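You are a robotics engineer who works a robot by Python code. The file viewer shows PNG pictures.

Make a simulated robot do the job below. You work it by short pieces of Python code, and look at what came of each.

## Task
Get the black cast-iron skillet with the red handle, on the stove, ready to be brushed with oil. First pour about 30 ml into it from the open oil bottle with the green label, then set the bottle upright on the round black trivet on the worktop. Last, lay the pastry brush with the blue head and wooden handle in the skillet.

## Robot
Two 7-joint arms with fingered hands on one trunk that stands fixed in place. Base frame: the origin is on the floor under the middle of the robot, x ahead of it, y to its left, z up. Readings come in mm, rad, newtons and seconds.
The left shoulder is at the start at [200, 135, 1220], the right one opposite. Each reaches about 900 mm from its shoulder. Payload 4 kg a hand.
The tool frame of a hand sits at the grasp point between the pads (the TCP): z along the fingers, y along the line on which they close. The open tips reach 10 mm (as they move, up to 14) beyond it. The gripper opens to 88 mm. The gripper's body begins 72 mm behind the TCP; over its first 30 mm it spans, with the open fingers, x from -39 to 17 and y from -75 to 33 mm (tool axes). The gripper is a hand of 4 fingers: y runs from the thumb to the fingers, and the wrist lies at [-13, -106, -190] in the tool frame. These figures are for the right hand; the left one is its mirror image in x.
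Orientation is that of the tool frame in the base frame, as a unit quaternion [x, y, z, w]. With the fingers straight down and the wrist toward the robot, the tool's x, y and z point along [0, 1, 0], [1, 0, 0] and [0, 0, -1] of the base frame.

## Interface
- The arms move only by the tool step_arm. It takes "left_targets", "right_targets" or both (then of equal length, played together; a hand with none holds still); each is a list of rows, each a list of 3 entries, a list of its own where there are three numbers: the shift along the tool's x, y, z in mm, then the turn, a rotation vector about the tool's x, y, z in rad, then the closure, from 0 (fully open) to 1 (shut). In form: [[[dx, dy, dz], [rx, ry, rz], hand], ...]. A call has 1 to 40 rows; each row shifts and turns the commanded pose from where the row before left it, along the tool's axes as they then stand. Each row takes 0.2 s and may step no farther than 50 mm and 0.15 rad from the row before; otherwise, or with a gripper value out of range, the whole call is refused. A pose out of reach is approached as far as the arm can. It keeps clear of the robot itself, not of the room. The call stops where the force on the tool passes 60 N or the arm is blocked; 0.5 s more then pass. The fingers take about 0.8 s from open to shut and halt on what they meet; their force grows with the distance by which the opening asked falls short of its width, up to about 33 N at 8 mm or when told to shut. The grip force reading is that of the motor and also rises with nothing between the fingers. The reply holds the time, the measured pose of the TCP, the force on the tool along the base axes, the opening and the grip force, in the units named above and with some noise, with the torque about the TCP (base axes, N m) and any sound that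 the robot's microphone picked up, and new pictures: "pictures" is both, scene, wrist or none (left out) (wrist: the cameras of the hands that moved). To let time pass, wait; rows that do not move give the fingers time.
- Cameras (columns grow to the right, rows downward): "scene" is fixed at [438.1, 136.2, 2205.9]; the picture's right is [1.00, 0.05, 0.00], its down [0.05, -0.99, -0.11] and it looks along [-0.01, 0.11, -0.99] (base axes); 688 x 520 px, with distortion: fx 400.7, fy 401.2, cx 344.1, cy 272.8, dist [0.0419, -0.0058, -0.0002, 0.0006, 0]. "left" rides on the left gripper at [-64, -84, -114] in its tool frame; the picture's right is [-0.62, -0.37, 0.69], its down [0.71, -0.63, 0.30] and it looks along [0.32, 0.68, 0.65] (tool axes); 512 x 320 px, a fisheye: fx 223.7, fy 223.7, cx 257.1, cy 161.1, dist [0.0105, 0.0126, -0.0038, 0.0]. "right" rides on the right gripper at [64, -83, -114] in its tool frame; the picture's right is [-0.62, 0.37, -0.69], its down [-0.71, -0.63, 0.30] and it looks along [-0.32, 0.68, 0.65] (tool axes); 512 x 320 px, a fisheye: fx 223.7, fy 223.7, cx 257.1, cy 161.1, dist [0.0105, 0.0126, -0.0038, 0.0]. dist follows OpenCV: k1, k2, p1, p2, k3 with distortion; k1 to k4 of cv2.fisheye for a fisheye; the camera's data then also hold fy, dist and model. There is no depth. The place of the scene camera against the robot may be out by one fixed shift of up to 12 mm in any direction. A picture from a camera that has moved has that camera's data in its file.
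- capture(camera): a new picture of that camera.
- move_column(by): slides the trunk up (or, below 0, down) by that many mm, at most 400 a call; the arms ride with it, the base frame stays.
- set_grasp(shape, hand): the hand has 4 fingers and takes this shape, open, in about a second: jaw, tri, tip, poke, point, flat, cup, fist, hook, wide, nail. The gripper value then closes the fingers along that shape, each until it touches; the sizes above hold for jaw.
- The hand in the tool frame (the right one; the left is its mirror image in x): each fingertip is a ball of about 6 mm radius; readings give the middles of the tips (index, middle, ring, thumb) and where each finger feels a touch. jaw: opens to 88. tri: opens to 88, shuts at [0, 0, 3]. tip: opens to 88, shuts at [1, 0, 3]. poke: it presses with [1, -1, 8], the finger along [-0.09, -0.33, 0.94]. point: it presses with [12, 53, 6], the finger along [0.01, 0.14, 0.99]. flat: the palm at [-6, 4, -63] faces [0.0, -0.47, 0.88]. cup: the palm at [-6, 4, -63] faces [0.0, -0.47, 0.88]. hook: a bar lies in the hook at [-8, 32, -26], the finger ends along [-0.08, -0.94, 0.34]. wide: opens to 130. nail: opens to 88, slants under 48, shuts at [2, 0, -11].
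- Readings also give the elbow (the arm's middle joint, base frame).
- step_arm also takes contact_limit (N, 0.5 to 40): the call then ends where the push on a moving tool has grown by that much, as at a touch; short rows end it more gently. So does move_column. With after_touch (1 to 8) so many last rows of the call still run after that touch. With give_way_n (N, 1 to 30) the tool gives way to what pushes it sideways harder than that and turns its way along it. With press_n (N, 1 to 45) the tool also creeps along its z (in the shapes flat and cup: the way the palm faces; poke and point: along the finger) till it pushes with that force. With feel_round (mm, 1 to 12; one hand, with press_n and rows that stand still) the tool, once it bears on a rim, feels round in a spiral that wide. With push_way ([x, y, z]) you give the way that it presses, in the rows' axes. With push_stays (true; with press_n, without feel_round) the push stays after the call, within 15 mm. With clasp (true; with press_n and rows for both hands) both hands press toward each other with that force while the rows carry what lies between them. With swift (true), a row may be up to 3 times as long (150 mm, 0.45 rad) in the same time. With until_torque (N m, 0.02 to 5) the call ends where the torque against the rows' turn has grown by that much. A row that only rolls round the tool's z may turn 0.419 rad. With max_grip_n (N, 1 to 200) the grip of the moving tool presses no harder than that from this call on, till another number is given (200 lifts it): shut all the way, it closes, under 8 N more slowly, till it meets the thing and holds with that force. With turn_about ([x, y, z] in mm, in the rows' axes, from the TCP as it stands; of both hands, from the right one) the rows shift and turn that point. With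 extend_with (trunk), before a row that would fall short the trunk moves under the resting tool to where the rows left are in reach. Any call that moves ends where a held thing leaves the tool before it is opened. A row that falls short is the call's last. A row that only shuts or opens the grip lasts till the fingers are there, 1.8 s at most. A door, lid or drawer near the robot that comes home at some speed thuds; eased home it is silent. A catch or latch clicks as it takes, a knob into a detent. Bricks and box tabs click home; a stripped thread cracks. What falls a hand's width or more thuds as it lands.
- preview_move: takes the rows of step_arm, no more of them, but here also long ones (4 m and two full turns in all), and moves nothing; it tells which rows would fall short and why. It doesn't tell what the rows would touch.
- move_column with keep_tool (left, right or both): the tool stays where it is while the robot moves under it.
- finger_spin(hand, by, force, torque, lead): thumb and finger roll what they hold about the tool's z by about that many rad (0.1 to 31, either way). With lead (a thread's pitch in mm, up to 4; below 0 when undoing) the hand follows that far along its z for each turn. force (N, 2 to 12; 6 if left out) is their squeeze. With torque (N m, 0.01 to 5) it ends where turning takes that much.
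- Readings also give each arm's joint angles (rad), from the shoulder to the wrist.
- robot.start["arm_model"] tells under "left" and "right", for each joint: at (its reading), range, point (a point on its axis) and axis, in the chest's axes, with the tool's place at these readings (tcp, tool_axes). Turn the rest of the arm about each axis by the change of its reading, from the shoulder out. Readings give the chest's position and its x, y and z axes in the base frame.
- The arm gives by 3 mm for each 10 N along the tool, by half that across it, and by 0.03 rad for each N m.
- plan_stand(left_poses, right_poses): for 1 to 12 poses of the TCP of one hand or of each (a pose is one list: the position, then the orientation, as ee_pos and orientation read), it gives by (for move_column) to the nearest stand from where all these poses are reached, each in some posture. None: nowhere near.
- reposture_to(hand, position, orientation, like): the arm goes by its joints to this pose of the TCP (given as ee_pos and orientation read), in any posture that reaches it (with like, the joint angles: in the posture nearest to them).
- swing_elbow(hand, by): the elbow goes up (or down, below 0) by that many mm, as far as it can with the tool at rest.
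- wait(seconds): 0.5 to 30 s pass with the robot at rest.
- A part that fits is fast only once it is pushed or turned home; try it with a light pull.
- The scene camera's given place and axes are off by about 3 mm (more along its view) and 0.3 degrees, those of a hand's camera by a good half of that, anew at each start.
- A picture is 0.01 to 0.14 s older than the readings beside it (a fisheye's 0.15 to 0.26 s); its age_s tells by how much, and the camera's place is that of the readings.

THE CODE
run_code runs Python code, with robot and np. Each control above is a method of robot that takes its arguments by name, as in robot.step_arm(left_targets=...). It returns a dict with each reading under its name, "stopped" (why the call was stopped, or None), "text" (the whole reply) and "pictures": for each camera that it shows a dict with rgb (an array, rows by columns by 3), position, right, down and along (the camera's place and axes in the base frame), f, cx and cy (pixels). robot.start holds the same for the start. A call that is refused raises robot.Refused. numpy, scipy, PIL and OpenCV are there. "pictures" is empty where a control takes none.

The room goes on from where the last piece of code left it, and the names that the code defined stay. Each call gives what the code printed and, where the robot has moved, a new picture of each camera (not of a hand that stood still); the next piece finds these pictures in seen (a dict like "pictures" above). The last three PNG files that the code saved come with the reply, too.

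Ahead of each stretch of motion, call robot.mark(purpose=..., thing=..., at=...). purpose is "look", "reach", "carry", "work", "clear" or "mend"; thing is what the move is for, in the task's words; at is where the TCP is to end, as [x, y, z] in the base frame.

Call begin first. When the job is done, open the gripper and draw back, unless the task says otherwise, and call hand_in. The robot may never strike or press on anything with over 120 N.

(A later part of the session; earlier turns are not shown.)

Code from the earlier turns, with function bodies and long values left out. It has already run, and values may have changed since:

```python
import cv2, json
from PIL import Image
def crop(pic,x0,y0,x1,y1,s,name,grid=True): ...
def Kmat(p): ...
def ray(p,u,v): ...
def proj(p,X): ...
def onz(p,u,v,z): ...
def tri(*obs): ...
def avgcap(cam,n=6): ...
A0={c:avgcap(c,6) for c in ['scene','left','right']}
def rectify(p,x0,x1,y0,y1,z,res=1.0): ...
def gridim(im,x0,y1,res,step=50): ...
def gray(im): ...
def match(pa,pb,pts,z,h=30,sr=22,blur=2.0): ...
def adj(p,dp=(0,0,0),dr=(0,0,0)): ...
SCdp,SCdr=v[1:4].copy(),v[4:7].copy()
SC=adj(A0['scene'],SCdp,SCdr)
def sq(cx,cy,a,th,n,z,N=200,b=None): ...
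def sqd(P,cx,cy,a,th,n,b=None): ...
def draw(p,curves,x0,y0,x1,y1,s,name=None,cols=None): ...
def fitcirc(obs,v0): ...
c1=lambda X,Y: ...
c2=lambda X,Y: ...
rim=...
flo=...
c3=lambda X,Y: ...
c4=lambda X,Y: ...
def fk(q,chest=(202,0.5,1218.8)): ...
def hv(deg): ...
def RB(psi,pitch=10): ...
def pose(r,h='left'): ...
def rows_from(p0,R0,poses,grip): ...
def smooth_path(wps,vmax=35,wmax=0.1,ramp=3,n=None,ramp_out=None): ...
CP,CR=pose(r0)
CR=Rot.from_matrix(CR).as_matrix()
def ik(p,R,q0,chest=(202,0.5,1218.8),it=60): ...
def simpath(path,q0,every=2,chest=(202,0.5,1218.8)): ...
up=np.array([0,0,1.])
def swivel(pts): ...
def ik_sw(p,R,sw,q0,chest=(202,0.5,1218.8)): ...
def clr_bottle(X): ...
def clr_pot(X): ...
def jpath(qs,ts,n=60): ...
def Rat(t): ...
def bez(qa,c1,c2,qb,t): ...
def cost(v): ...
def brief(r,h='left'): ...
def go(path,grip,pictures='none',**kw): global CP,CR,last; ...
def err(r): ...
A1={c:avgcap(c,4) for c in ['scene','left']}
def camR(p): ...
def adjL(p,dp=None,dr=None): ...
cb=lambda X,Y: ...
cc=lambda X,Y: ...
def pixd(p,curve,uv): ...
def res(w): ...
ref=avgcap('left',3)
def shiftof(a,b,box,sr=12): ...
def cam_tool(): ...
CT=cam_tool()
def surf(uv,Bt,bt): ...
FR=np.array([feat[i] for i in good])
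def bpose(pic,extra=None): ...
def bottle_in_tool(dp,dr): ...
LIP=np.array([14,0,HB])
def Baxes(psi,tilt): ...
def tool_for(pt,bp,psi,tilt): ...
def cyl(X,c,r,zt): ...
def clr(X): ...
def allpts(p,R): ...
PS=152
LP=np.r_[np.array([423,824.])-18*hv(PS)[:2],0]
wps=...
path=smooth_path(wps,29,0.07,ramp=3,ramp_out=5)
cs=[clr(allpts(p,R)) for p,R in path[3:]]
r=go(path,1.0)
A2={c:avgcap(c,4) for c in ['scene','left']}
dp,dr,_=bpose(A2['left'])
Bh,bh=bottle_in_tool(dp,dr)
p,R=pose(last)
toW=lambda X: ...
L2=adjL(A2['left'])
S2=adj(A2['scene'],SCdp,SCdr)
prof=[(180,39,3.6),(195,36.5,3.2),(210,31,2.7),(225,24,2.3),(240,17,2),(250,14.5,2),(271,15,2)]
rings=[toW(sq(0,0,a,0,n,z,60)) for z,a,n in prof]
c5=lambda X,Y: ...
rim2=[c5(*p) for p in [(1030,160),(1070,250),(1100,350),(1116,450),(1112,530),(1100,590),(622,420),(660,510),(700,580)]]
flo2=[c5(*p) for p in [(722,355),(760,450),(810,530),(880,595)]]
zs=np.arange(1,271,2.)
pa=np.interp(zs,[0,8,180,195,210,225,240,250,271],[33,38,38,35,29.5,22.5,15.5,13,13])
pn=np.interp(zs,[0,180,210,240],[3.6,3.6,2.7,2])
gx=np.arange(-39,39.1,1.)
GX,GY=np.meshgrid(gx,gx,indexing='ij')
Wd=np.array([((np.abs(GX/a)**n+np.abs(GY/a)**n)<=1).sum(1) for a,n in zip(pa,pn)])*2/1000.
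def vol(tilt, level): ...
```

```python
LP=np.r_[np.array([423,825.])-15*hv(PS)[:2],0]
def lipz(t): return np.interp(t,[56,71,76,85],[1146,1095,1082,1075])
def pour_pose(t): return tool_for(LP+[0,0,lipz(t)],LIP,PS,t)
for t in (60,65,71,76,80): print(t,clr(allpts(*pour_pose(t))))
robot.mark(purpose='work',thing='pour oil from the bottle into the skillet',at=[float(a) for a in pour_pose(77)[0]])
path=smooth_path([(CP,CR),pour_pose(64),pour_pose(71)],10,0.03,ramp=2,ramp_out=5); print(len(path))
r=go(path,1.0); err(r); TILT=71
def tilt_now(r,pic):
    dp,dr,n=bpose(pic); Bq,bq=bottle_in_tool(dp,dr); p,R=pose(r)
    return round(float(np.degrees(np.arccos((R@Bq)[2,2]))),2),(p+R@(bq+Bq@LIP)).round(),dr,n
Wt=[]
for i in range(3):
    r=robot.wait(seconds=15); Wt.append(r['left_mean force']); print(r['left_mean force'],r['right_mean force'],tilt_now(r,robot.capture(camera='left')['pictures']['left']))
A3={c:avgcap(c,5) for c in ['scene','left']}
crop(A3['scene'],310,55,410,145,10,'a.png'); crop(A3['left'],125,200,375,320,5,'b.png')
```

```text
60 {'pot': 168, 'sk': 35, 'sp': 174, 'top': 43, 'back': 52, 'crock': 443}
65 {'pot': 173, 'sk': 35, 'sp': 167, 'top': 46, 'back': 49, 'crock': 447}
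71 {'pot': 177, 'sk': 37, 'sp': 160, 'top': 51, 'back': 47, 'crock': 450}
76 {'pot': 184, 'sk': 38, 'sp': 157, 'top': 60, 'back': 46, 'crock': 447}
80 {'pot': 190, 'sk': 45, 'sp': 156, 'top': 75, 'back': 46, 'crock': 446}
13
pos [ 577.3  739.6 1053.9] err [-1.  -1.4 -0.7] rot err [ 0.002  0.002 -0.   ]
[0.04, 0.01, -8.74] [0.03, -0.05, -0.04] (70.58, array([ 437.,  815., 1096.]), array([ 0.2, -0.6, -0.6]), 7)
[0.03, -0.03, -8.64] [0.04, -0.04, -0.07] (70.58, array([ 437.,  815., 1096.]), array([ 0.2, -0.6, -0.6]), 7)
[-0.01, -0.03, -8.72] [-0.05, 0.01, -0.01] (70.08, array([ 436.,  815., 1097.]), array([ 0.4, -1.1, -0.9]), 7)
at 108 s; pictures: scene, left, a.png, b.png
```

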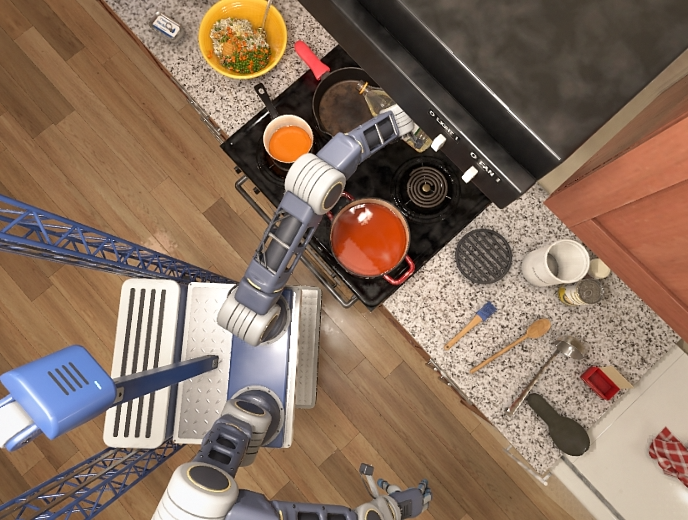

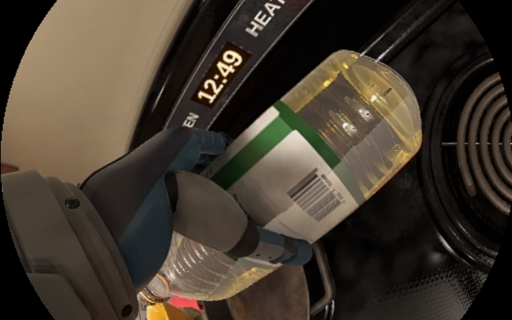

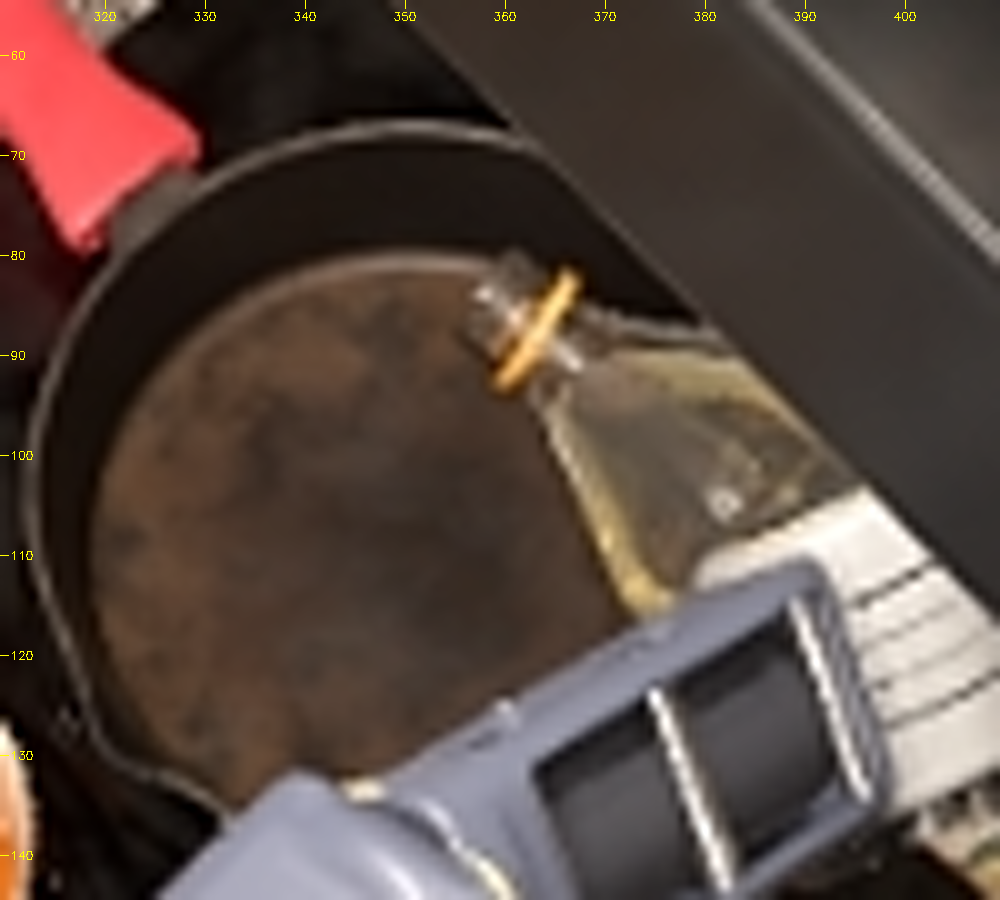

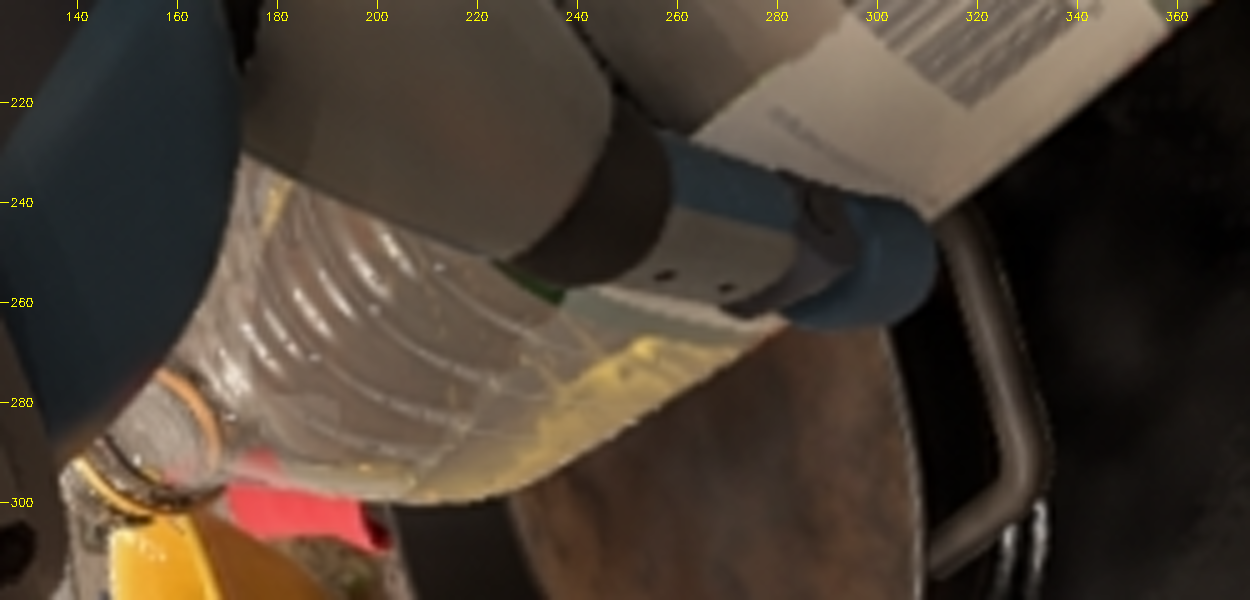

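```python
W0=list(Wt)
def blur(im,s=0.8): return cv2.GaussianBlur(im.astype(np.float32),(0,0),s)
yy,xx=np.mgrid[0:520,0:688]
floor_poly=proj(SC,sq(423,823,100,0,2,945,60))
FM=np.zeros((520,688),np.uint8); cv2.fillPoly(FM,[floor_poly.round().astype(np.int32)],1); FM=FM>0
ROI=FM&(yy>=96)&(yy<=119)&(xx>=334)&(xx<=360)
def change(pic,base,mask=ROI,th=12):
    a=blur(pic['rgb'])[mask]; b=blur(base['rgb'])[mask]
    g=np.median(a.sum(1))/np.median(b.sum(1)); d=np.abs(a-b*np.clip(g,0.93,1.07)).max(1)
    return int((d>th).sum()),round(float(d.max()),1)
def tilt_to(t,n,pictures='none'):
    global TILT
    ts=TILT+(t-TILT)*(np.arange(1,n+1)/n); TILT=t
    return go([pour_pose(x) for x in ts],1.0,pictures=pictures)
print([change(robot.capture(camera='scene')['pictures']['scene'],A3['scene']) for _ in range(3)])
LOG=[]
r=tilt_to(73.6,8,'both'); base=A3['scene']; LOG.append((TILT,r)); c=change(r['pictures']['scene'],base); print(TILT,r['clock'],c)
while c[0]<3 and TILT<79.5:
    r=tilt_to(TILT+0.3,2,'both'); LOG.append((TILT,r)); c=change(r['pictures']['scene'],base); print(round(TILT,1),r['clock'],c,[l for l in r['text'].split('\n') if 'sound' in l or 'hear' in l])
TON=TILT
r=tilt_to(TILT-3,4,'both'); LOG.append((TILT,r)); print(r['clock'],change(r['pictures']['scene'],base))
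def strip(items,cam,box,s,name,cols=4):
    x0,y0,x1,y1=box; ims=[]
    for t,rr in items:
        im=np.ascontiguousarray(cv2.resize(rr['pictures'][cam]['rgb'][y0:y1,x0:x1],None,fx=s,fy=s,interpolation=cv2.INTER_CUBIC)); cv2.putText(im,'%.1f t%.1f'%(t,rr['clock']),(4,14),cv2.FONT_HERSHEY_SIMPLEX,0.5,(0,255,255),1); ims.append(im)
    while len(ims)%cols: ims.append(np.zeros_like(ims[0]))
    Image.fromarray(np.vstack([np.hstack(ims[i:i+cols]) for i in range(0,len(ims),cols)])).save(name)
strip(LOG[-6:],'scene',(320,72,385,137),7,'a.png',3); strip(LOG[-6:],'left',(130,250,320,320),4,'b.png',2)
for t,rr in LOG[-4:]: print(round(t,1),tilt_now(rr,rr['pictures']['left']))
```

```text
[(0, 1.4), (0, 1.6), (0, 1.6)]
73.6 109.7 (0, 4.5)
73.9 110.5 (0, 5.4) []
74.2 111.3 (0, 7.7) []
74.5 112.1 (0, 8.8) []
74.8 113.0 (4, 30.5) []
114.5 (0, 1.8)
74.2 (73.03, array([ 436.,  816., 1090.]), array([ 0.7, -1.3, -0.7]), 6)
74.5 (72.72, array([ 434.,  813., 1092.]), array([ 1.5, -1.8, -0.6]), 7)
74.8 (73.34, array([ 434.,  814., 1090.]), array([ 1.4, -1.7, -0.6]), 8)
71.8 (70.99, array([ 435.,  814., 1095.]), array([ 0.6, -1.3, -0.8]), 6)
at 115 s; pictures: scene, a.png, b.png
```

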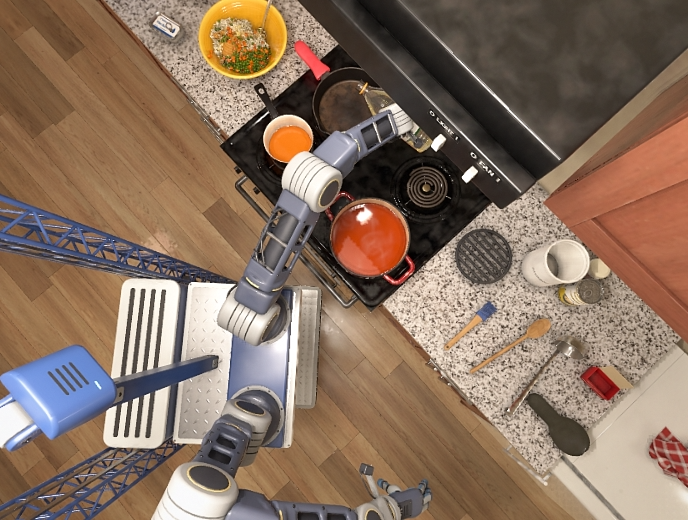

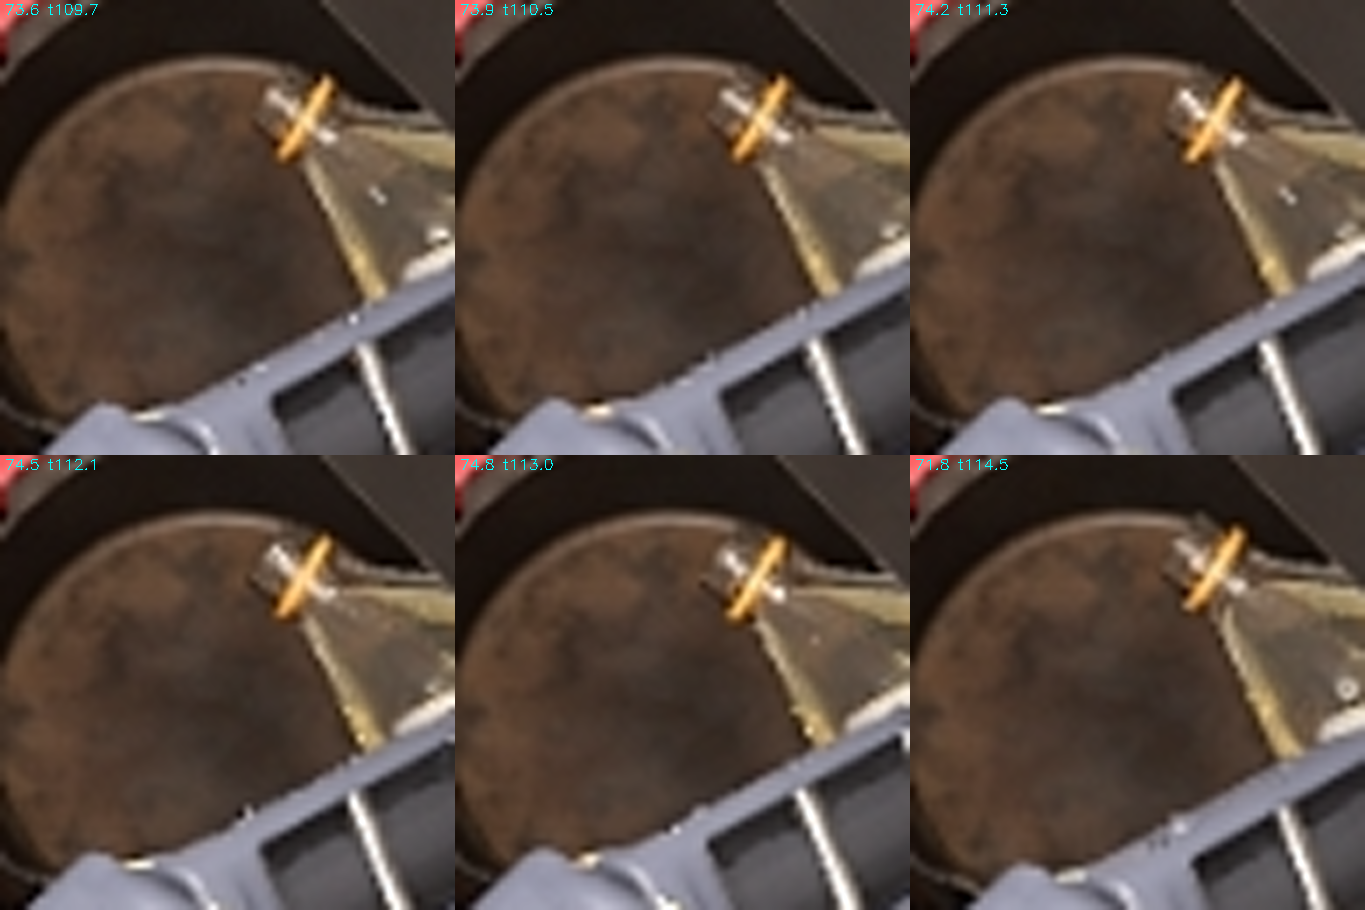

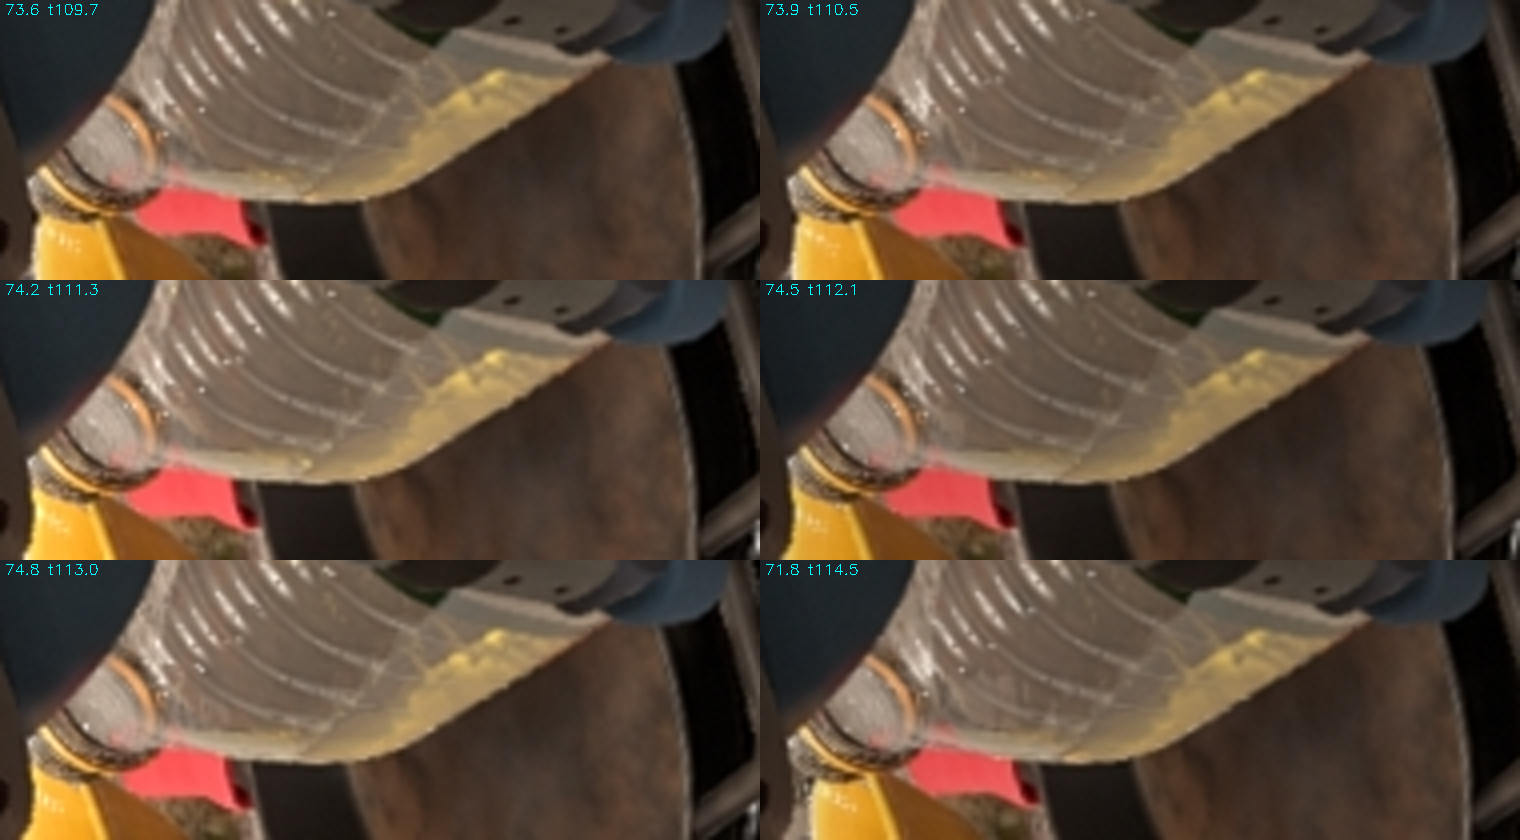

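```python
A4={c:avgcap(c,4) for c in ['scene','left']}
for f in FR: print(f,shiftof(ref['rgb'],A4['left']['rgb'],(f[0]-7,f[1]-7,f[0]+8,f[1]+8),12),shiftof(A3['left']['rgb'],A4['left']['rgb'],(f[0]-7,f[1]-7,f[0]+8,f[1]+8),12))
print(shiftof(A3['left']['rgb'],A4['left']['rgb'],(140,280,168,303),8), shiftof(A2['left']['rgb'],A4['left']['rgb'],(140,280,168,303),8))
def camL_at(p,R):
    q=dict(CT); q['position']=p+R@CT['position']
    for k in ['right','down','along']: q[k]=R@CT[k]
    return q
p,R=pose(last); lip=tilt_now(last,A4['left'])[1]
st=[np.array([lip+hv(PS)*v_*t-up*4905*t*t for t in np.linspace(0,0.175,12)]) for v_ in (0,150,300)]
st=[np.vstack([s_,s_[::-1]]) for s_ in st]
draw(adjL(A4['left']),st,125,240,335,320,6,'a.png'); draw(SC,st,320,72,385,137,12,'b.png')
```

```text
[276 103] [ 4.   12.    0.45] [0.21 0.07 1.  ]
[284 128] [ 2.91 -1.26  0.98] [0.29 0.16 1.  ]
[295 134] [ 3.94 -1.15  0.99] [0.2  0.02 1.  ]
[314 173] [ 3.77 -2.1   0.94] [0.23 0.09 0.99]
[286 195] [ 3.68 -2.13  0.95] [0.12 0.09 0.99]
[314 222] [ 3.28 -0.88  0.95] [0.04 0.04 0.99]
[342 199] [ 2.79 -0.73  0.96] [0.01 0.04 0.99]
[357 203] [ 1.7  -0.9   0.87] [-0.04  0.02  1.  ]
[325 188] [ 3.52 -1.86  0.88] [0.16 0.05 0.99]
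[222 191] [1.54 1.02 0.87] [ 0.06 -0.07  1.  ]
[255 262] [12.  12.   0.4] [-0.12  0.01  0.99]
[-0.24  0.07  0.96] [-2.1   2.03  0.92]
at 115 s; pictures: a.png, b.png
```

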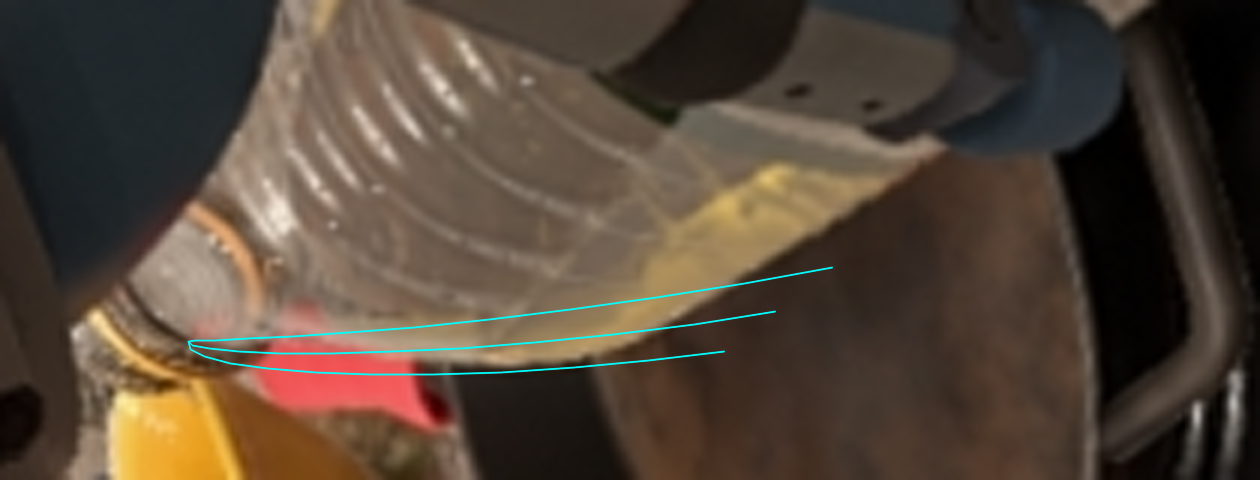

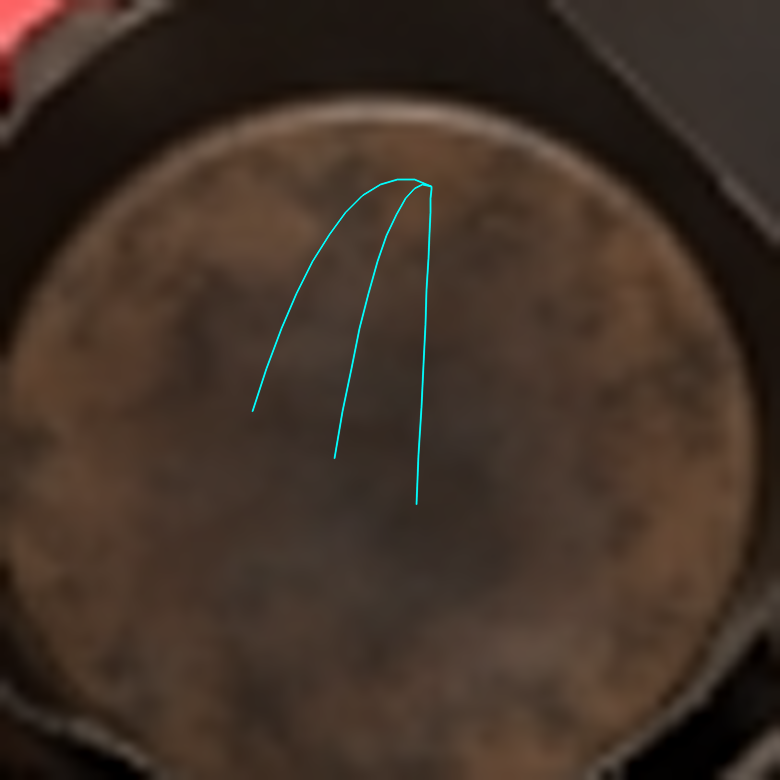

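```python
ROI=FM&(yy>=95)&(yy<=120-0.45*(xx-335))&(xx>=334)&(xx<=358)
def change(pic,base,mask=None,th=9):
    mask=ROI if mask is None else mask
    A=blur(pic['rgb'],0.6); arm=cv2.dilate(((A[...,2]>A[...,0]+6)&(A[...,2]>75)).astype(np.uint8),np.ones((5,5),np.uint8))>0
    m=mask&~arm; a=A[m]; b=blur(base['rgb'],0.6)[m]
    g=np.median(a.sum(1))/np.median(b.sum(1)); d=np.abs(a-b*np.clip(g,0.95,1.05)).max(1)
    return int((d>th).sum()),round(float(d.max()),1)
print([change(rr['pictures']['scene'],A4['scene']) for t,rr in LOG])
LOG=[]; base=A4['scene']
r=tilt_to(75.1,7,'both'); LOG.append((TILT,r)); c=change(r['pictures']['scene'],base); print(TILT,r['clock'],c)
while c[0]<4 and TILT<80.5:
    r=tilt_to(TILT+0.3,2,'both'); LOG.append((TILT,r)); c=change(r['pictures']['scene'],base); print(round(TILT,1),r['clock'],c,[l for l in r['text'].split('\n') if 'sound' in l or 'hear' in l])
TON=TILT
r=tilt_to(TILT-2.5,3,'both'); LOG.append((TILT,r)); print(r['clock'],change(r['pictures']['scene'],base))
strip(LOG[-6:],'scene',(320,72,385,137),7,'a.png',3); strip(LOG[-6:],'left',(130,250,320,320),4,'b.png',2)
for t,rr in LOG[-4:]: print(round(t,1),tilt_now(rr,rr['pictures']['left']))
```

```text
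[(0, 2.6), (0, 2.8), (0, 5.6), (0, 7.6), (1, 17.7), (0, 2.0)]
75.1 116.9 (0, 6.9)
75.4 117.8 (0, 5.6) []
75.7 118.7 (0, 7.2) []
76.0 119.7 (0, 8.7) []
76.3 120.9 (1, 13.6) []
76.6 121.7 (1, 13.7) []
76.9 122.3 (1, 11.3) []
77.2 123.3 (1, 9.6) []
77.5 124.4 (1, 13.3) []
77.8 125.5 (1, 12.2) []
78.1 126.4 (18, 70.3) []
127.7 (3, 19.3)
77.5 (76.26, array([ 436.,  815., 1083.]), array([ 0.8, -1.4, -0.6]), 6)
77.8 (76.6, array([ 436.,  816., 1085.]), array([ 0.8, -1.4, -0.6]), 6)
78.1 (76.93, array([ 436.,  815., 1082.]), array([ 0.8, -1.4, -0.6]), 6)
75.6 (74.59, array([ 435.,  815., 1085.]), array([ 0.7, -1.4, -0.6]), 6)
at 128 s; pictures: scene, left, a.png, b.png
```

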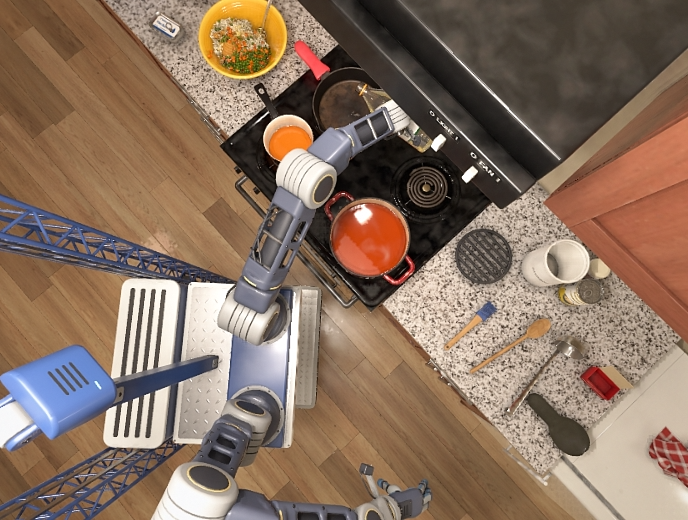

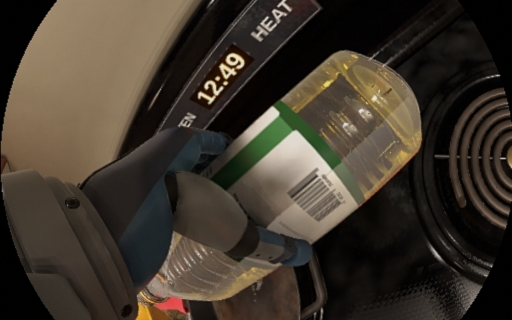

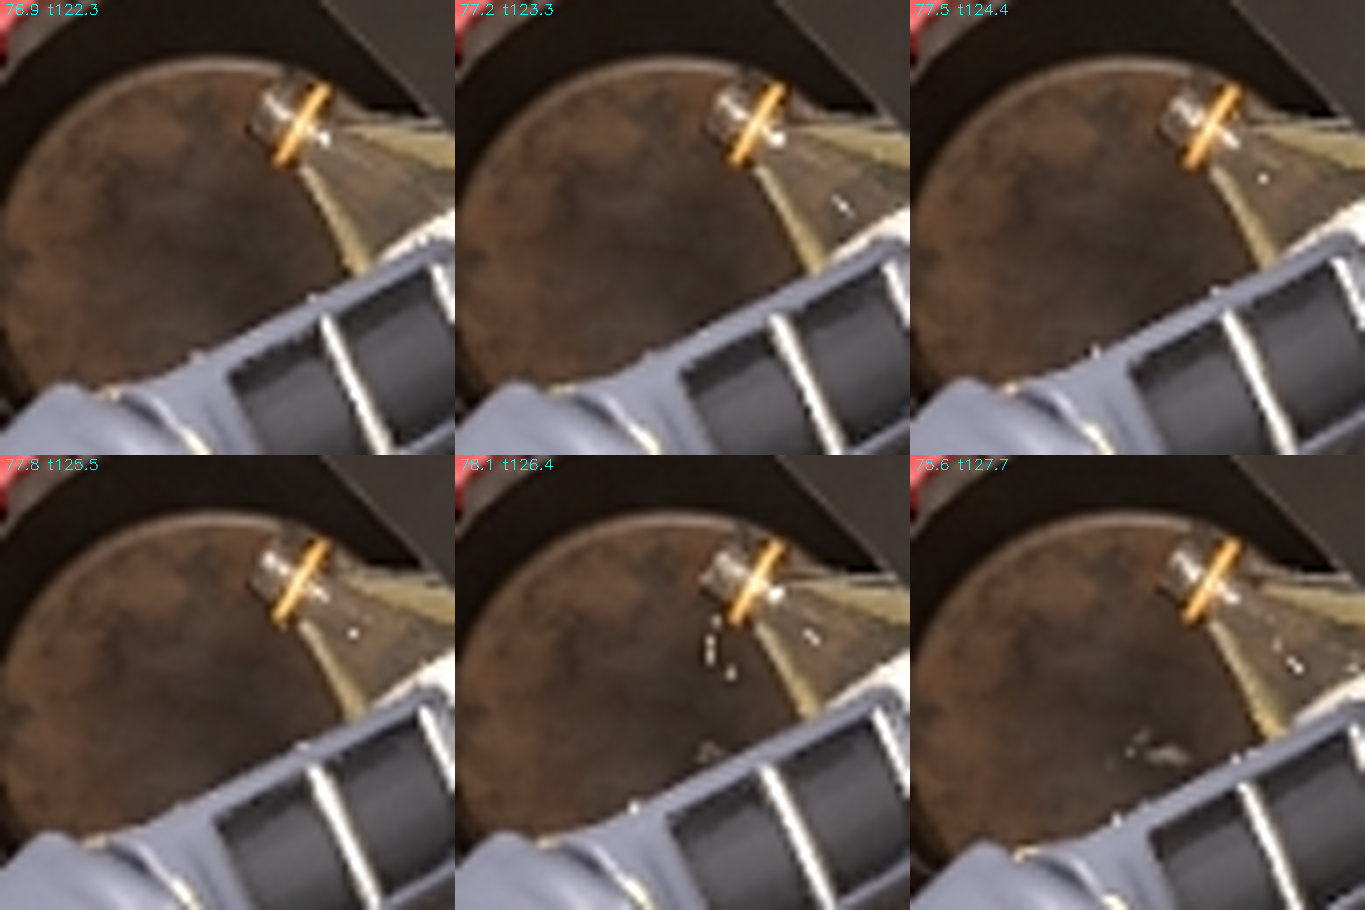

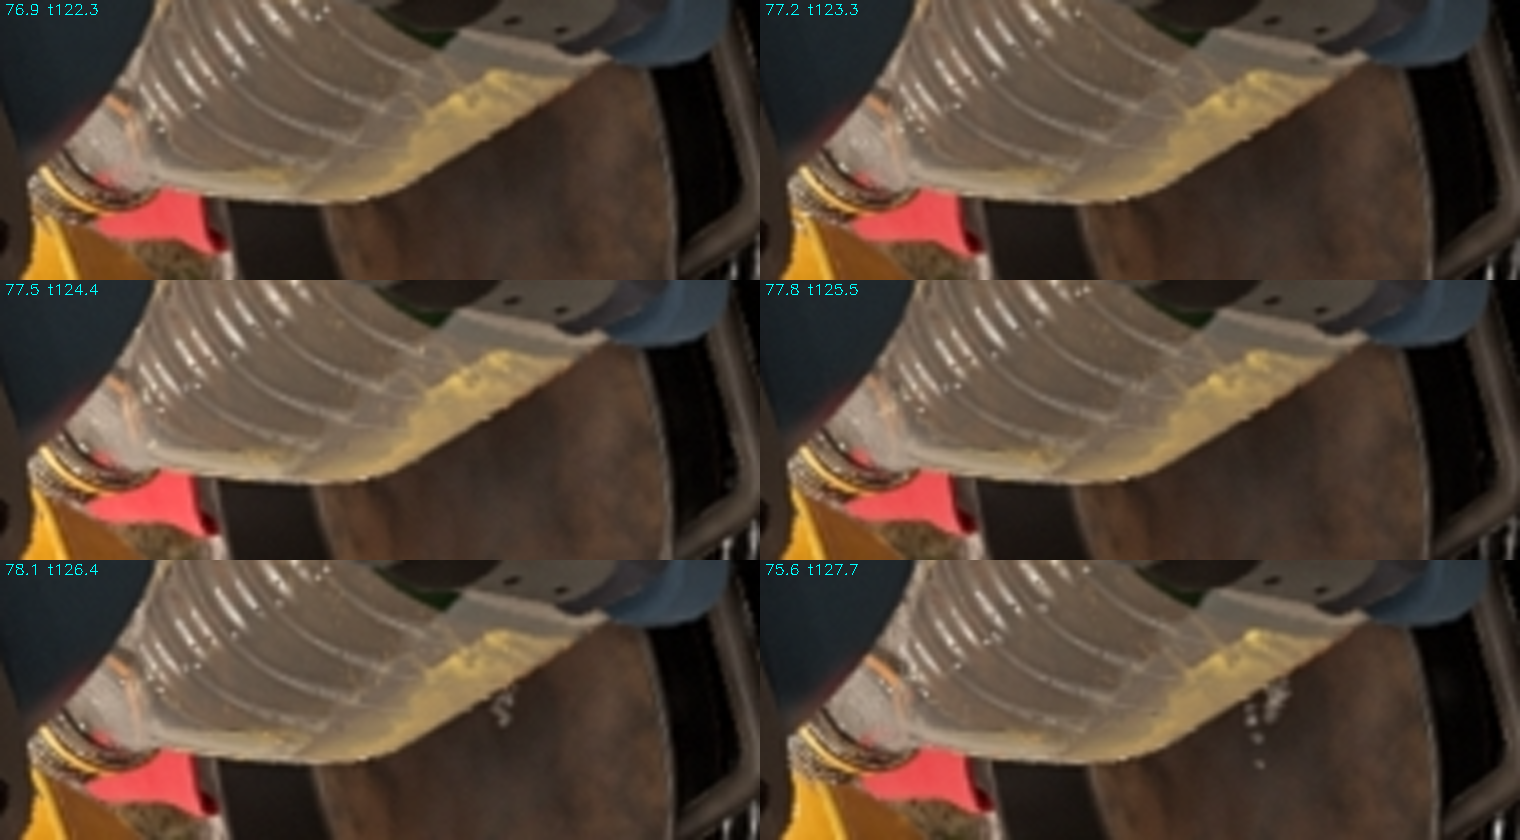

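```python
for i in range(2):
    r=robot.wait(seconds=12); W0.append(r['left_mean force']); print(r['left_mean force'])
F0=np.mean([w[2] for w in W0]); print('F0',F0)
ML=1000/9.81/0.92
A5={c:avgcap(c,3) for c in ['scene','left']}
LOG=[]; FW=[]
r=tilt_to(78.6,6,'both'); LOG.append((TILT,r)); t0=r['clock']
SR=FM&(yy>=91)&(yy<=104)&(xx>=346)&(xx<=357)
def hold(sec):
    r=robot.wait(seconds=sec); rr=dict(r); rr['pictures']={c:robot.capture(camera=c)['pictures'][c] for c in ['scene','left']}
    LOG.append((TILT,rr)); FW.append((r['clock'],sec,(r['left_mean force'][2]-F0)*ML))
    print(round(TILT,2),r['clock'],'ml',round(FW[-1][2]),'stream',change(rr['pictures']['scene'],A4['scene'],SR),'floor',change(rr['pictures']['scene'],A4['scene']),shiftof(A3['left']['rgb'],rr['pictures']['left']['rgb'],(282,168,345,225)),[l for l in r['text'].split('\n') if 'sound' in l or 'hear' in l])
for i in range(5):
    hold(2)
    if len(FW)>=2 and np.mean([f[2] for f in FW[-3:]])>32: print('back'); tilt_to(TILT-2.5,3); break
strip(LOG[-6:],'scene',(320,72,385,137),7,'a.png',3); strip(LOG[-6:],'left',(130,250,320,320),4,'b.png',2)
```

```text
[-0.03, -0.02, -8.71]
[0.04, -0.01, -8.75]
F0 -8.712
78.6 156.4 ml -32 stream (11, 82.9) floor (62, 82.6) [0.3  0.34 0.75] []
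78.6 159.1 ml -3 stream (9, 36.5) floor (101, 69.5) [0.31 0.34 0.75] []
78.6 161.8 ml -1 stream (24, 79.6) floor (140, 99.8) [0.33 0.35 0.75] []
78.6 164.5 ml 2 stream (37, 57.2) floor (164, 57.0) [0.34 0.36 0.75] []
78.6 167.3 ml 14 stream (44, 62.7) floor (181, 65.7) [0.34 0.36 0.75] []
at 168 s; pictures: scene, left, a.png, b.png
```

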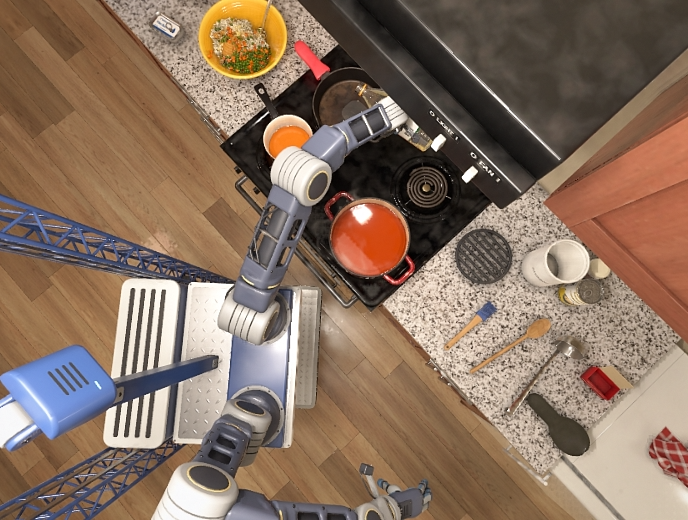

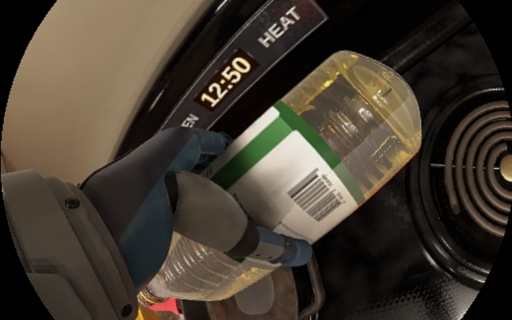

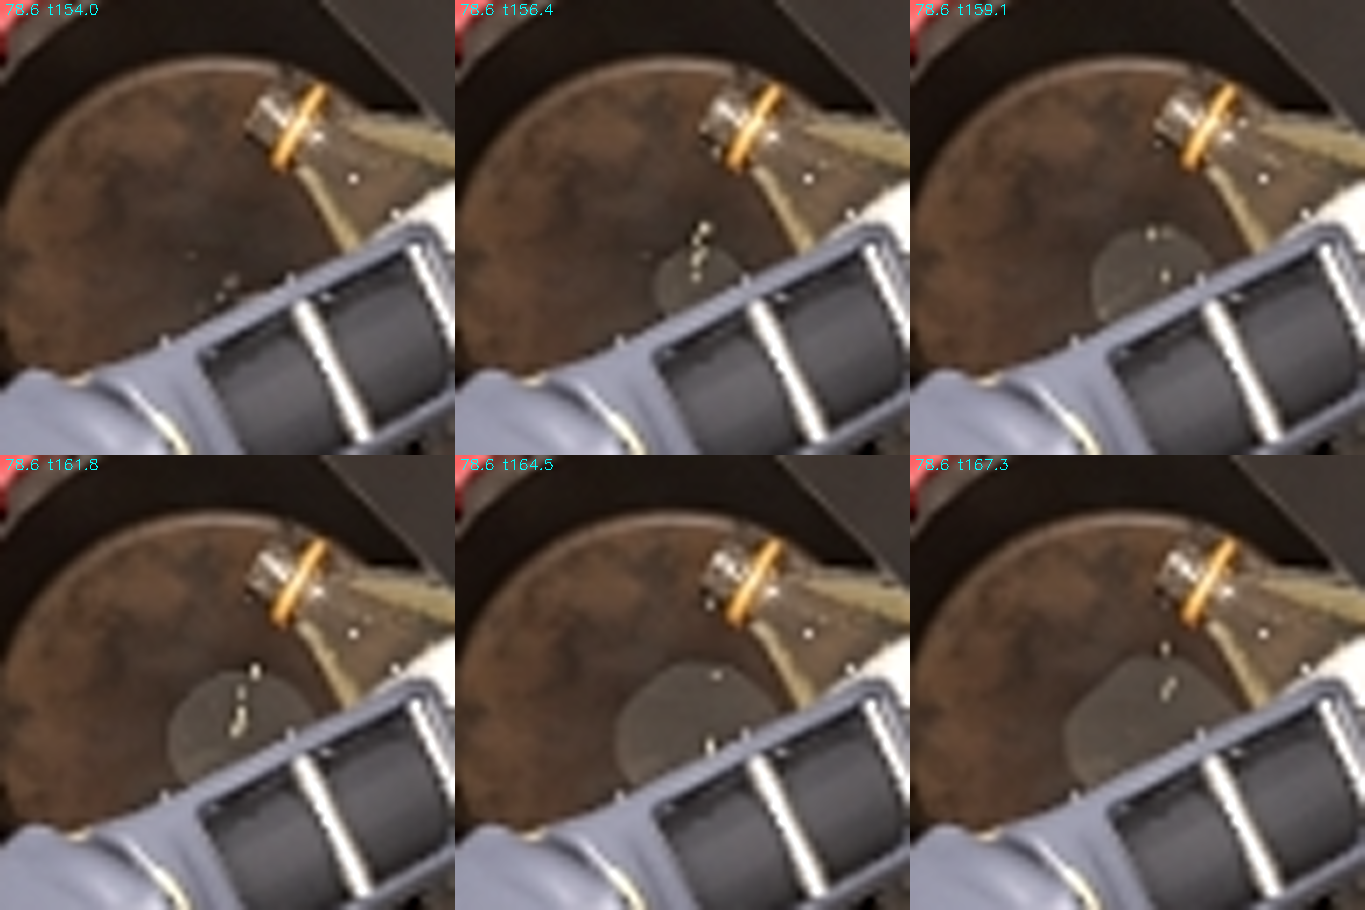

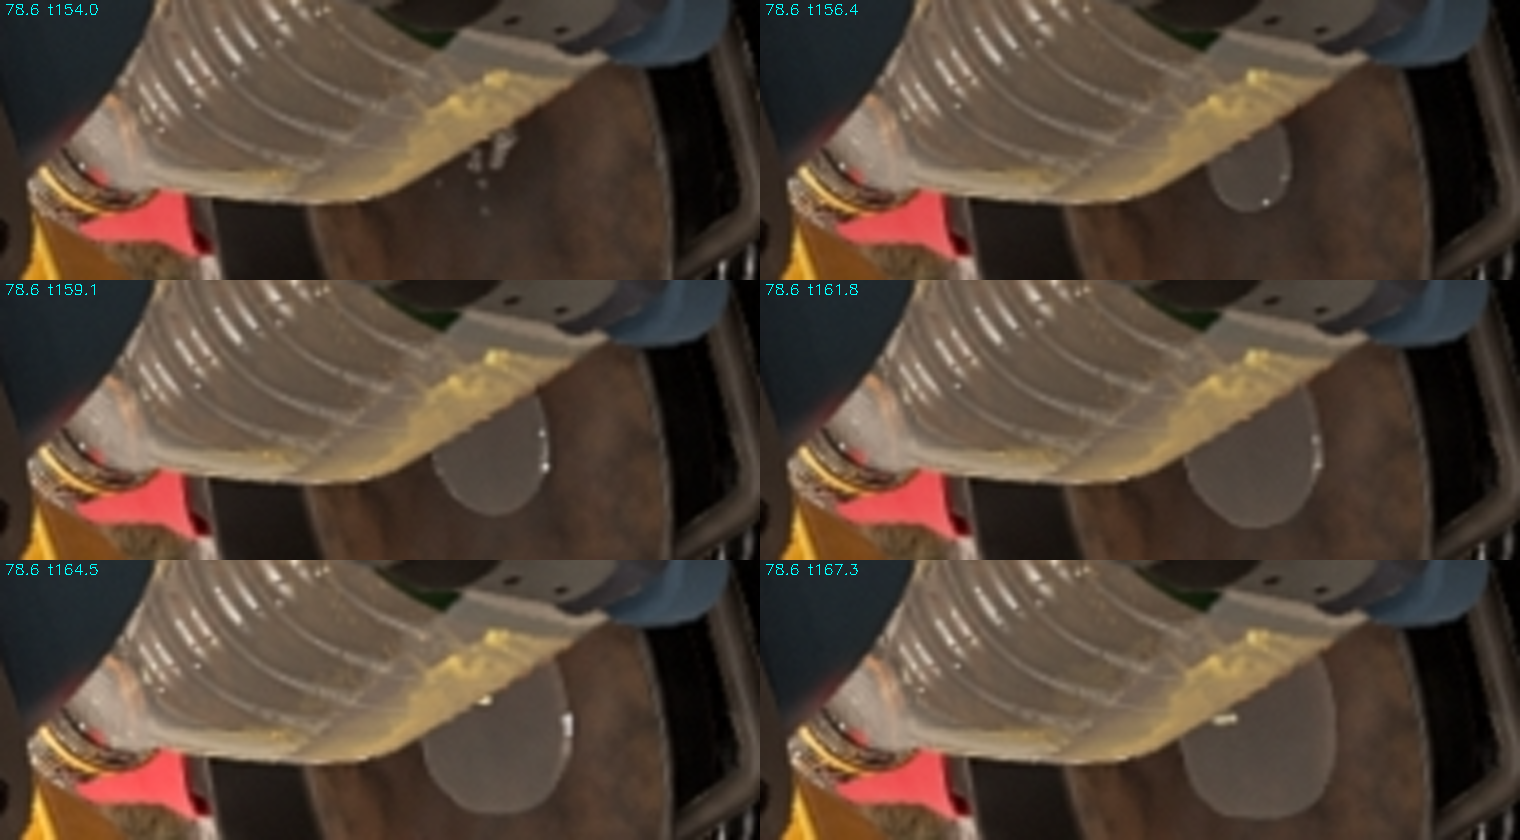

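```python
for i in range(3):
    hold(4)
FZ=945.5
def recf(pic,cam):
    q=adj(pic,SCdp,SCdr) if cam=='scene' else adjL(pic)
    return rectify(q,303,543,704,944,FZ,1.0)
base_r=recf(A0['scene'] if False else A1['scene'],'scene')
ims=[np.vstack([gridim(recf(rr['pictures']['scene'],'scene'),303,944,1),gridim(recf(rr['pictures']['left'],'left'),303,944,1)]) for t,rr in LOG[-4:]]
Image.fromarray(cv2.resize(np.hstack(ims),None,fx=1.6,fy=1.6,interpolation=cv2.INTER_CUBIC)).save('a.png')
strip(LOG[-3:],'scene',(320,72,385,137),7,'b.png',3)
```

```text
78.6 174.4 ml 14 stream (66, 39.0) floor (227, 57.7) [0.39 0.4  0.74] []
78.6 179.2 ml 6 stream (78, 70.8) floor (250, 84.6) [0.4  0.41 0.74] []
78.6 183.9 ml 6 stream (82, 26.5) floor (270, 65.3) [0.43 0.43 0.73] []
at 184 s; pictures: scene, a.png, b.png
```

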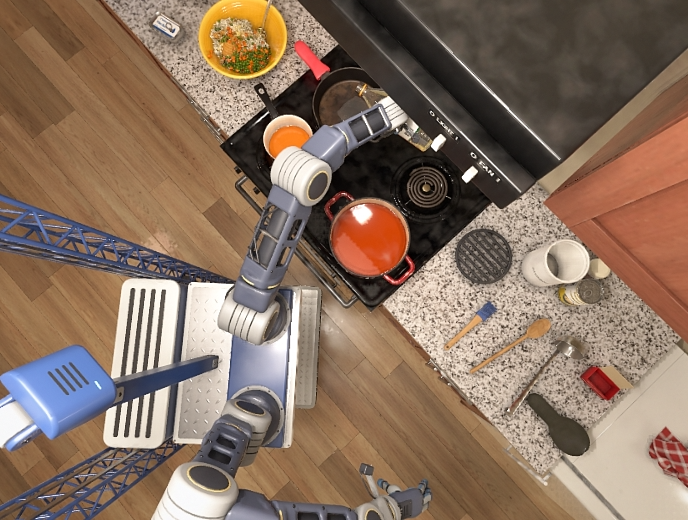

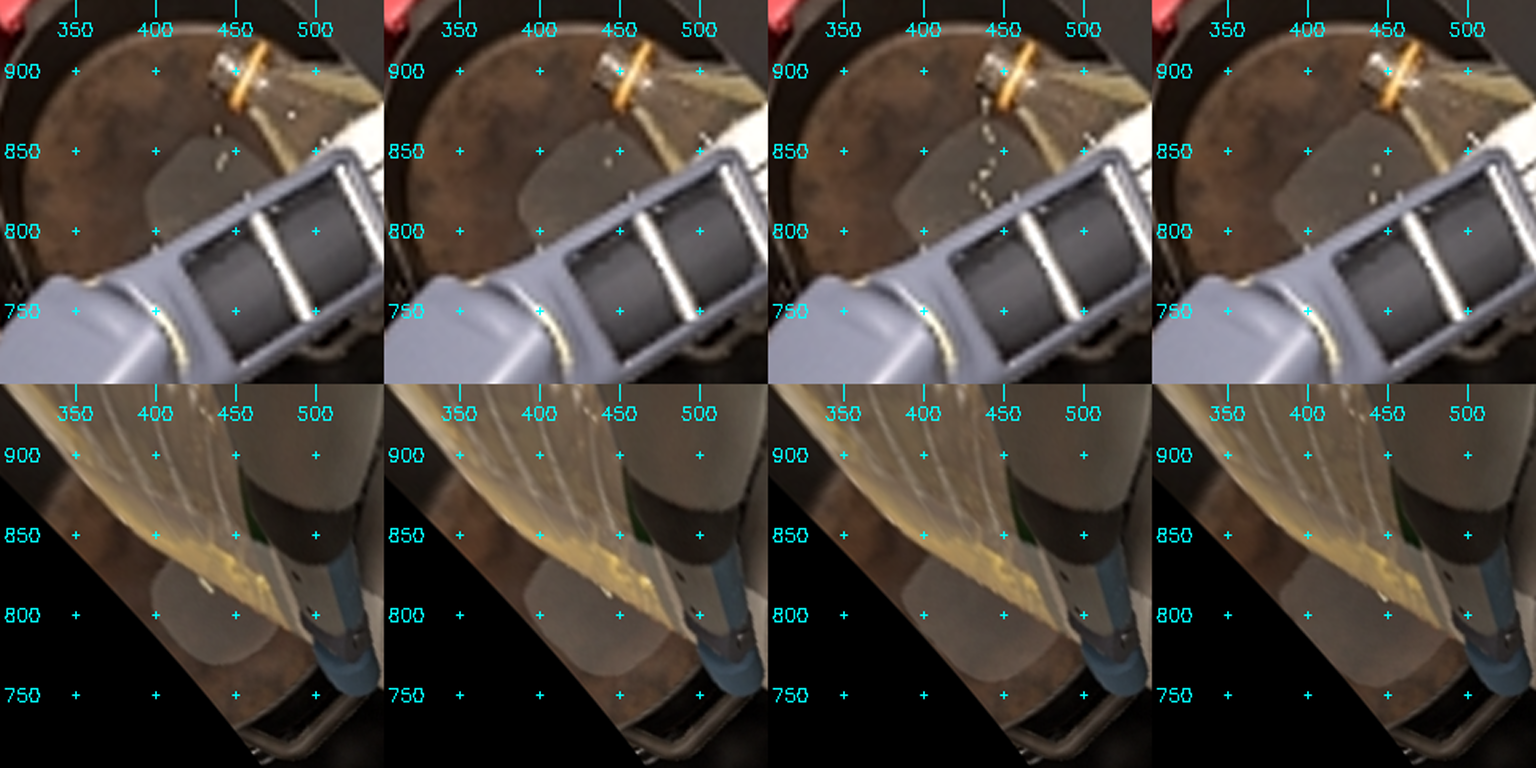

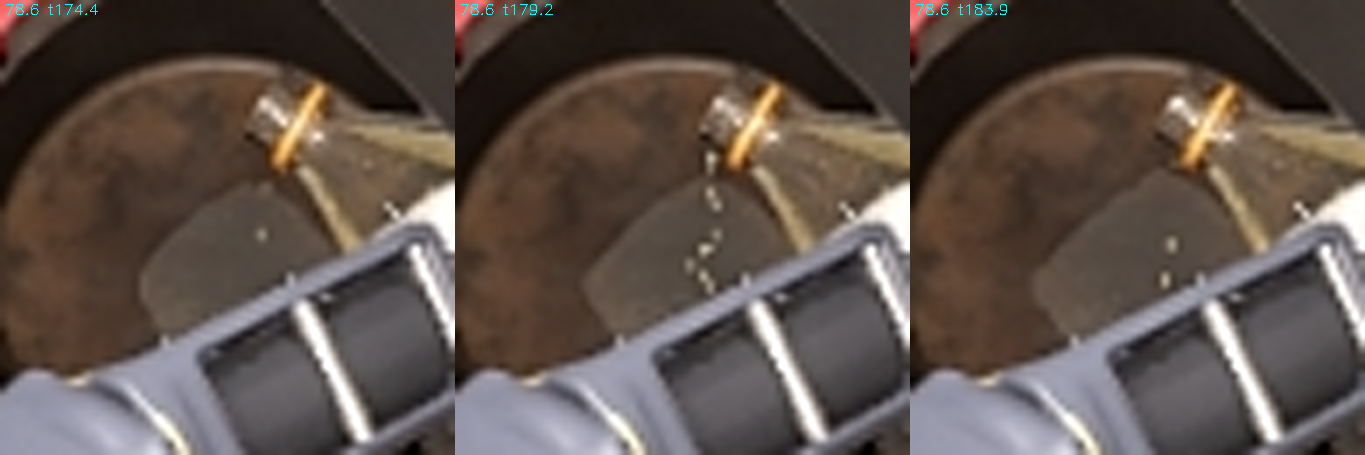

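```python
for i in range(2):
    hold(10)
ims=[np.vstack([gridim(recf(rr['pictures']['scene'],'scene'),303,944,1),gridim(recf(rr['pictures']['left'],'left'),303,944,1)]) for t,rr in LOG[-2:]]
Image.fromarray(cv2.resize(np.hstack(ims),None,fx=2.2,fy=2.2,interpolation=cv2.INTER_CUBIC)).save('a.png')
```

```text
78.6 196.9 ml 17 stream (94, 27.7) floor (307, 79.1) [0.49 0.48 0.72] []
78.6 207.4 ml 11 stream (105, 81.5) floor (321, 81.5) [0.58 0.13 0.72] []
at 208 s; pictures: scene, a.png
```

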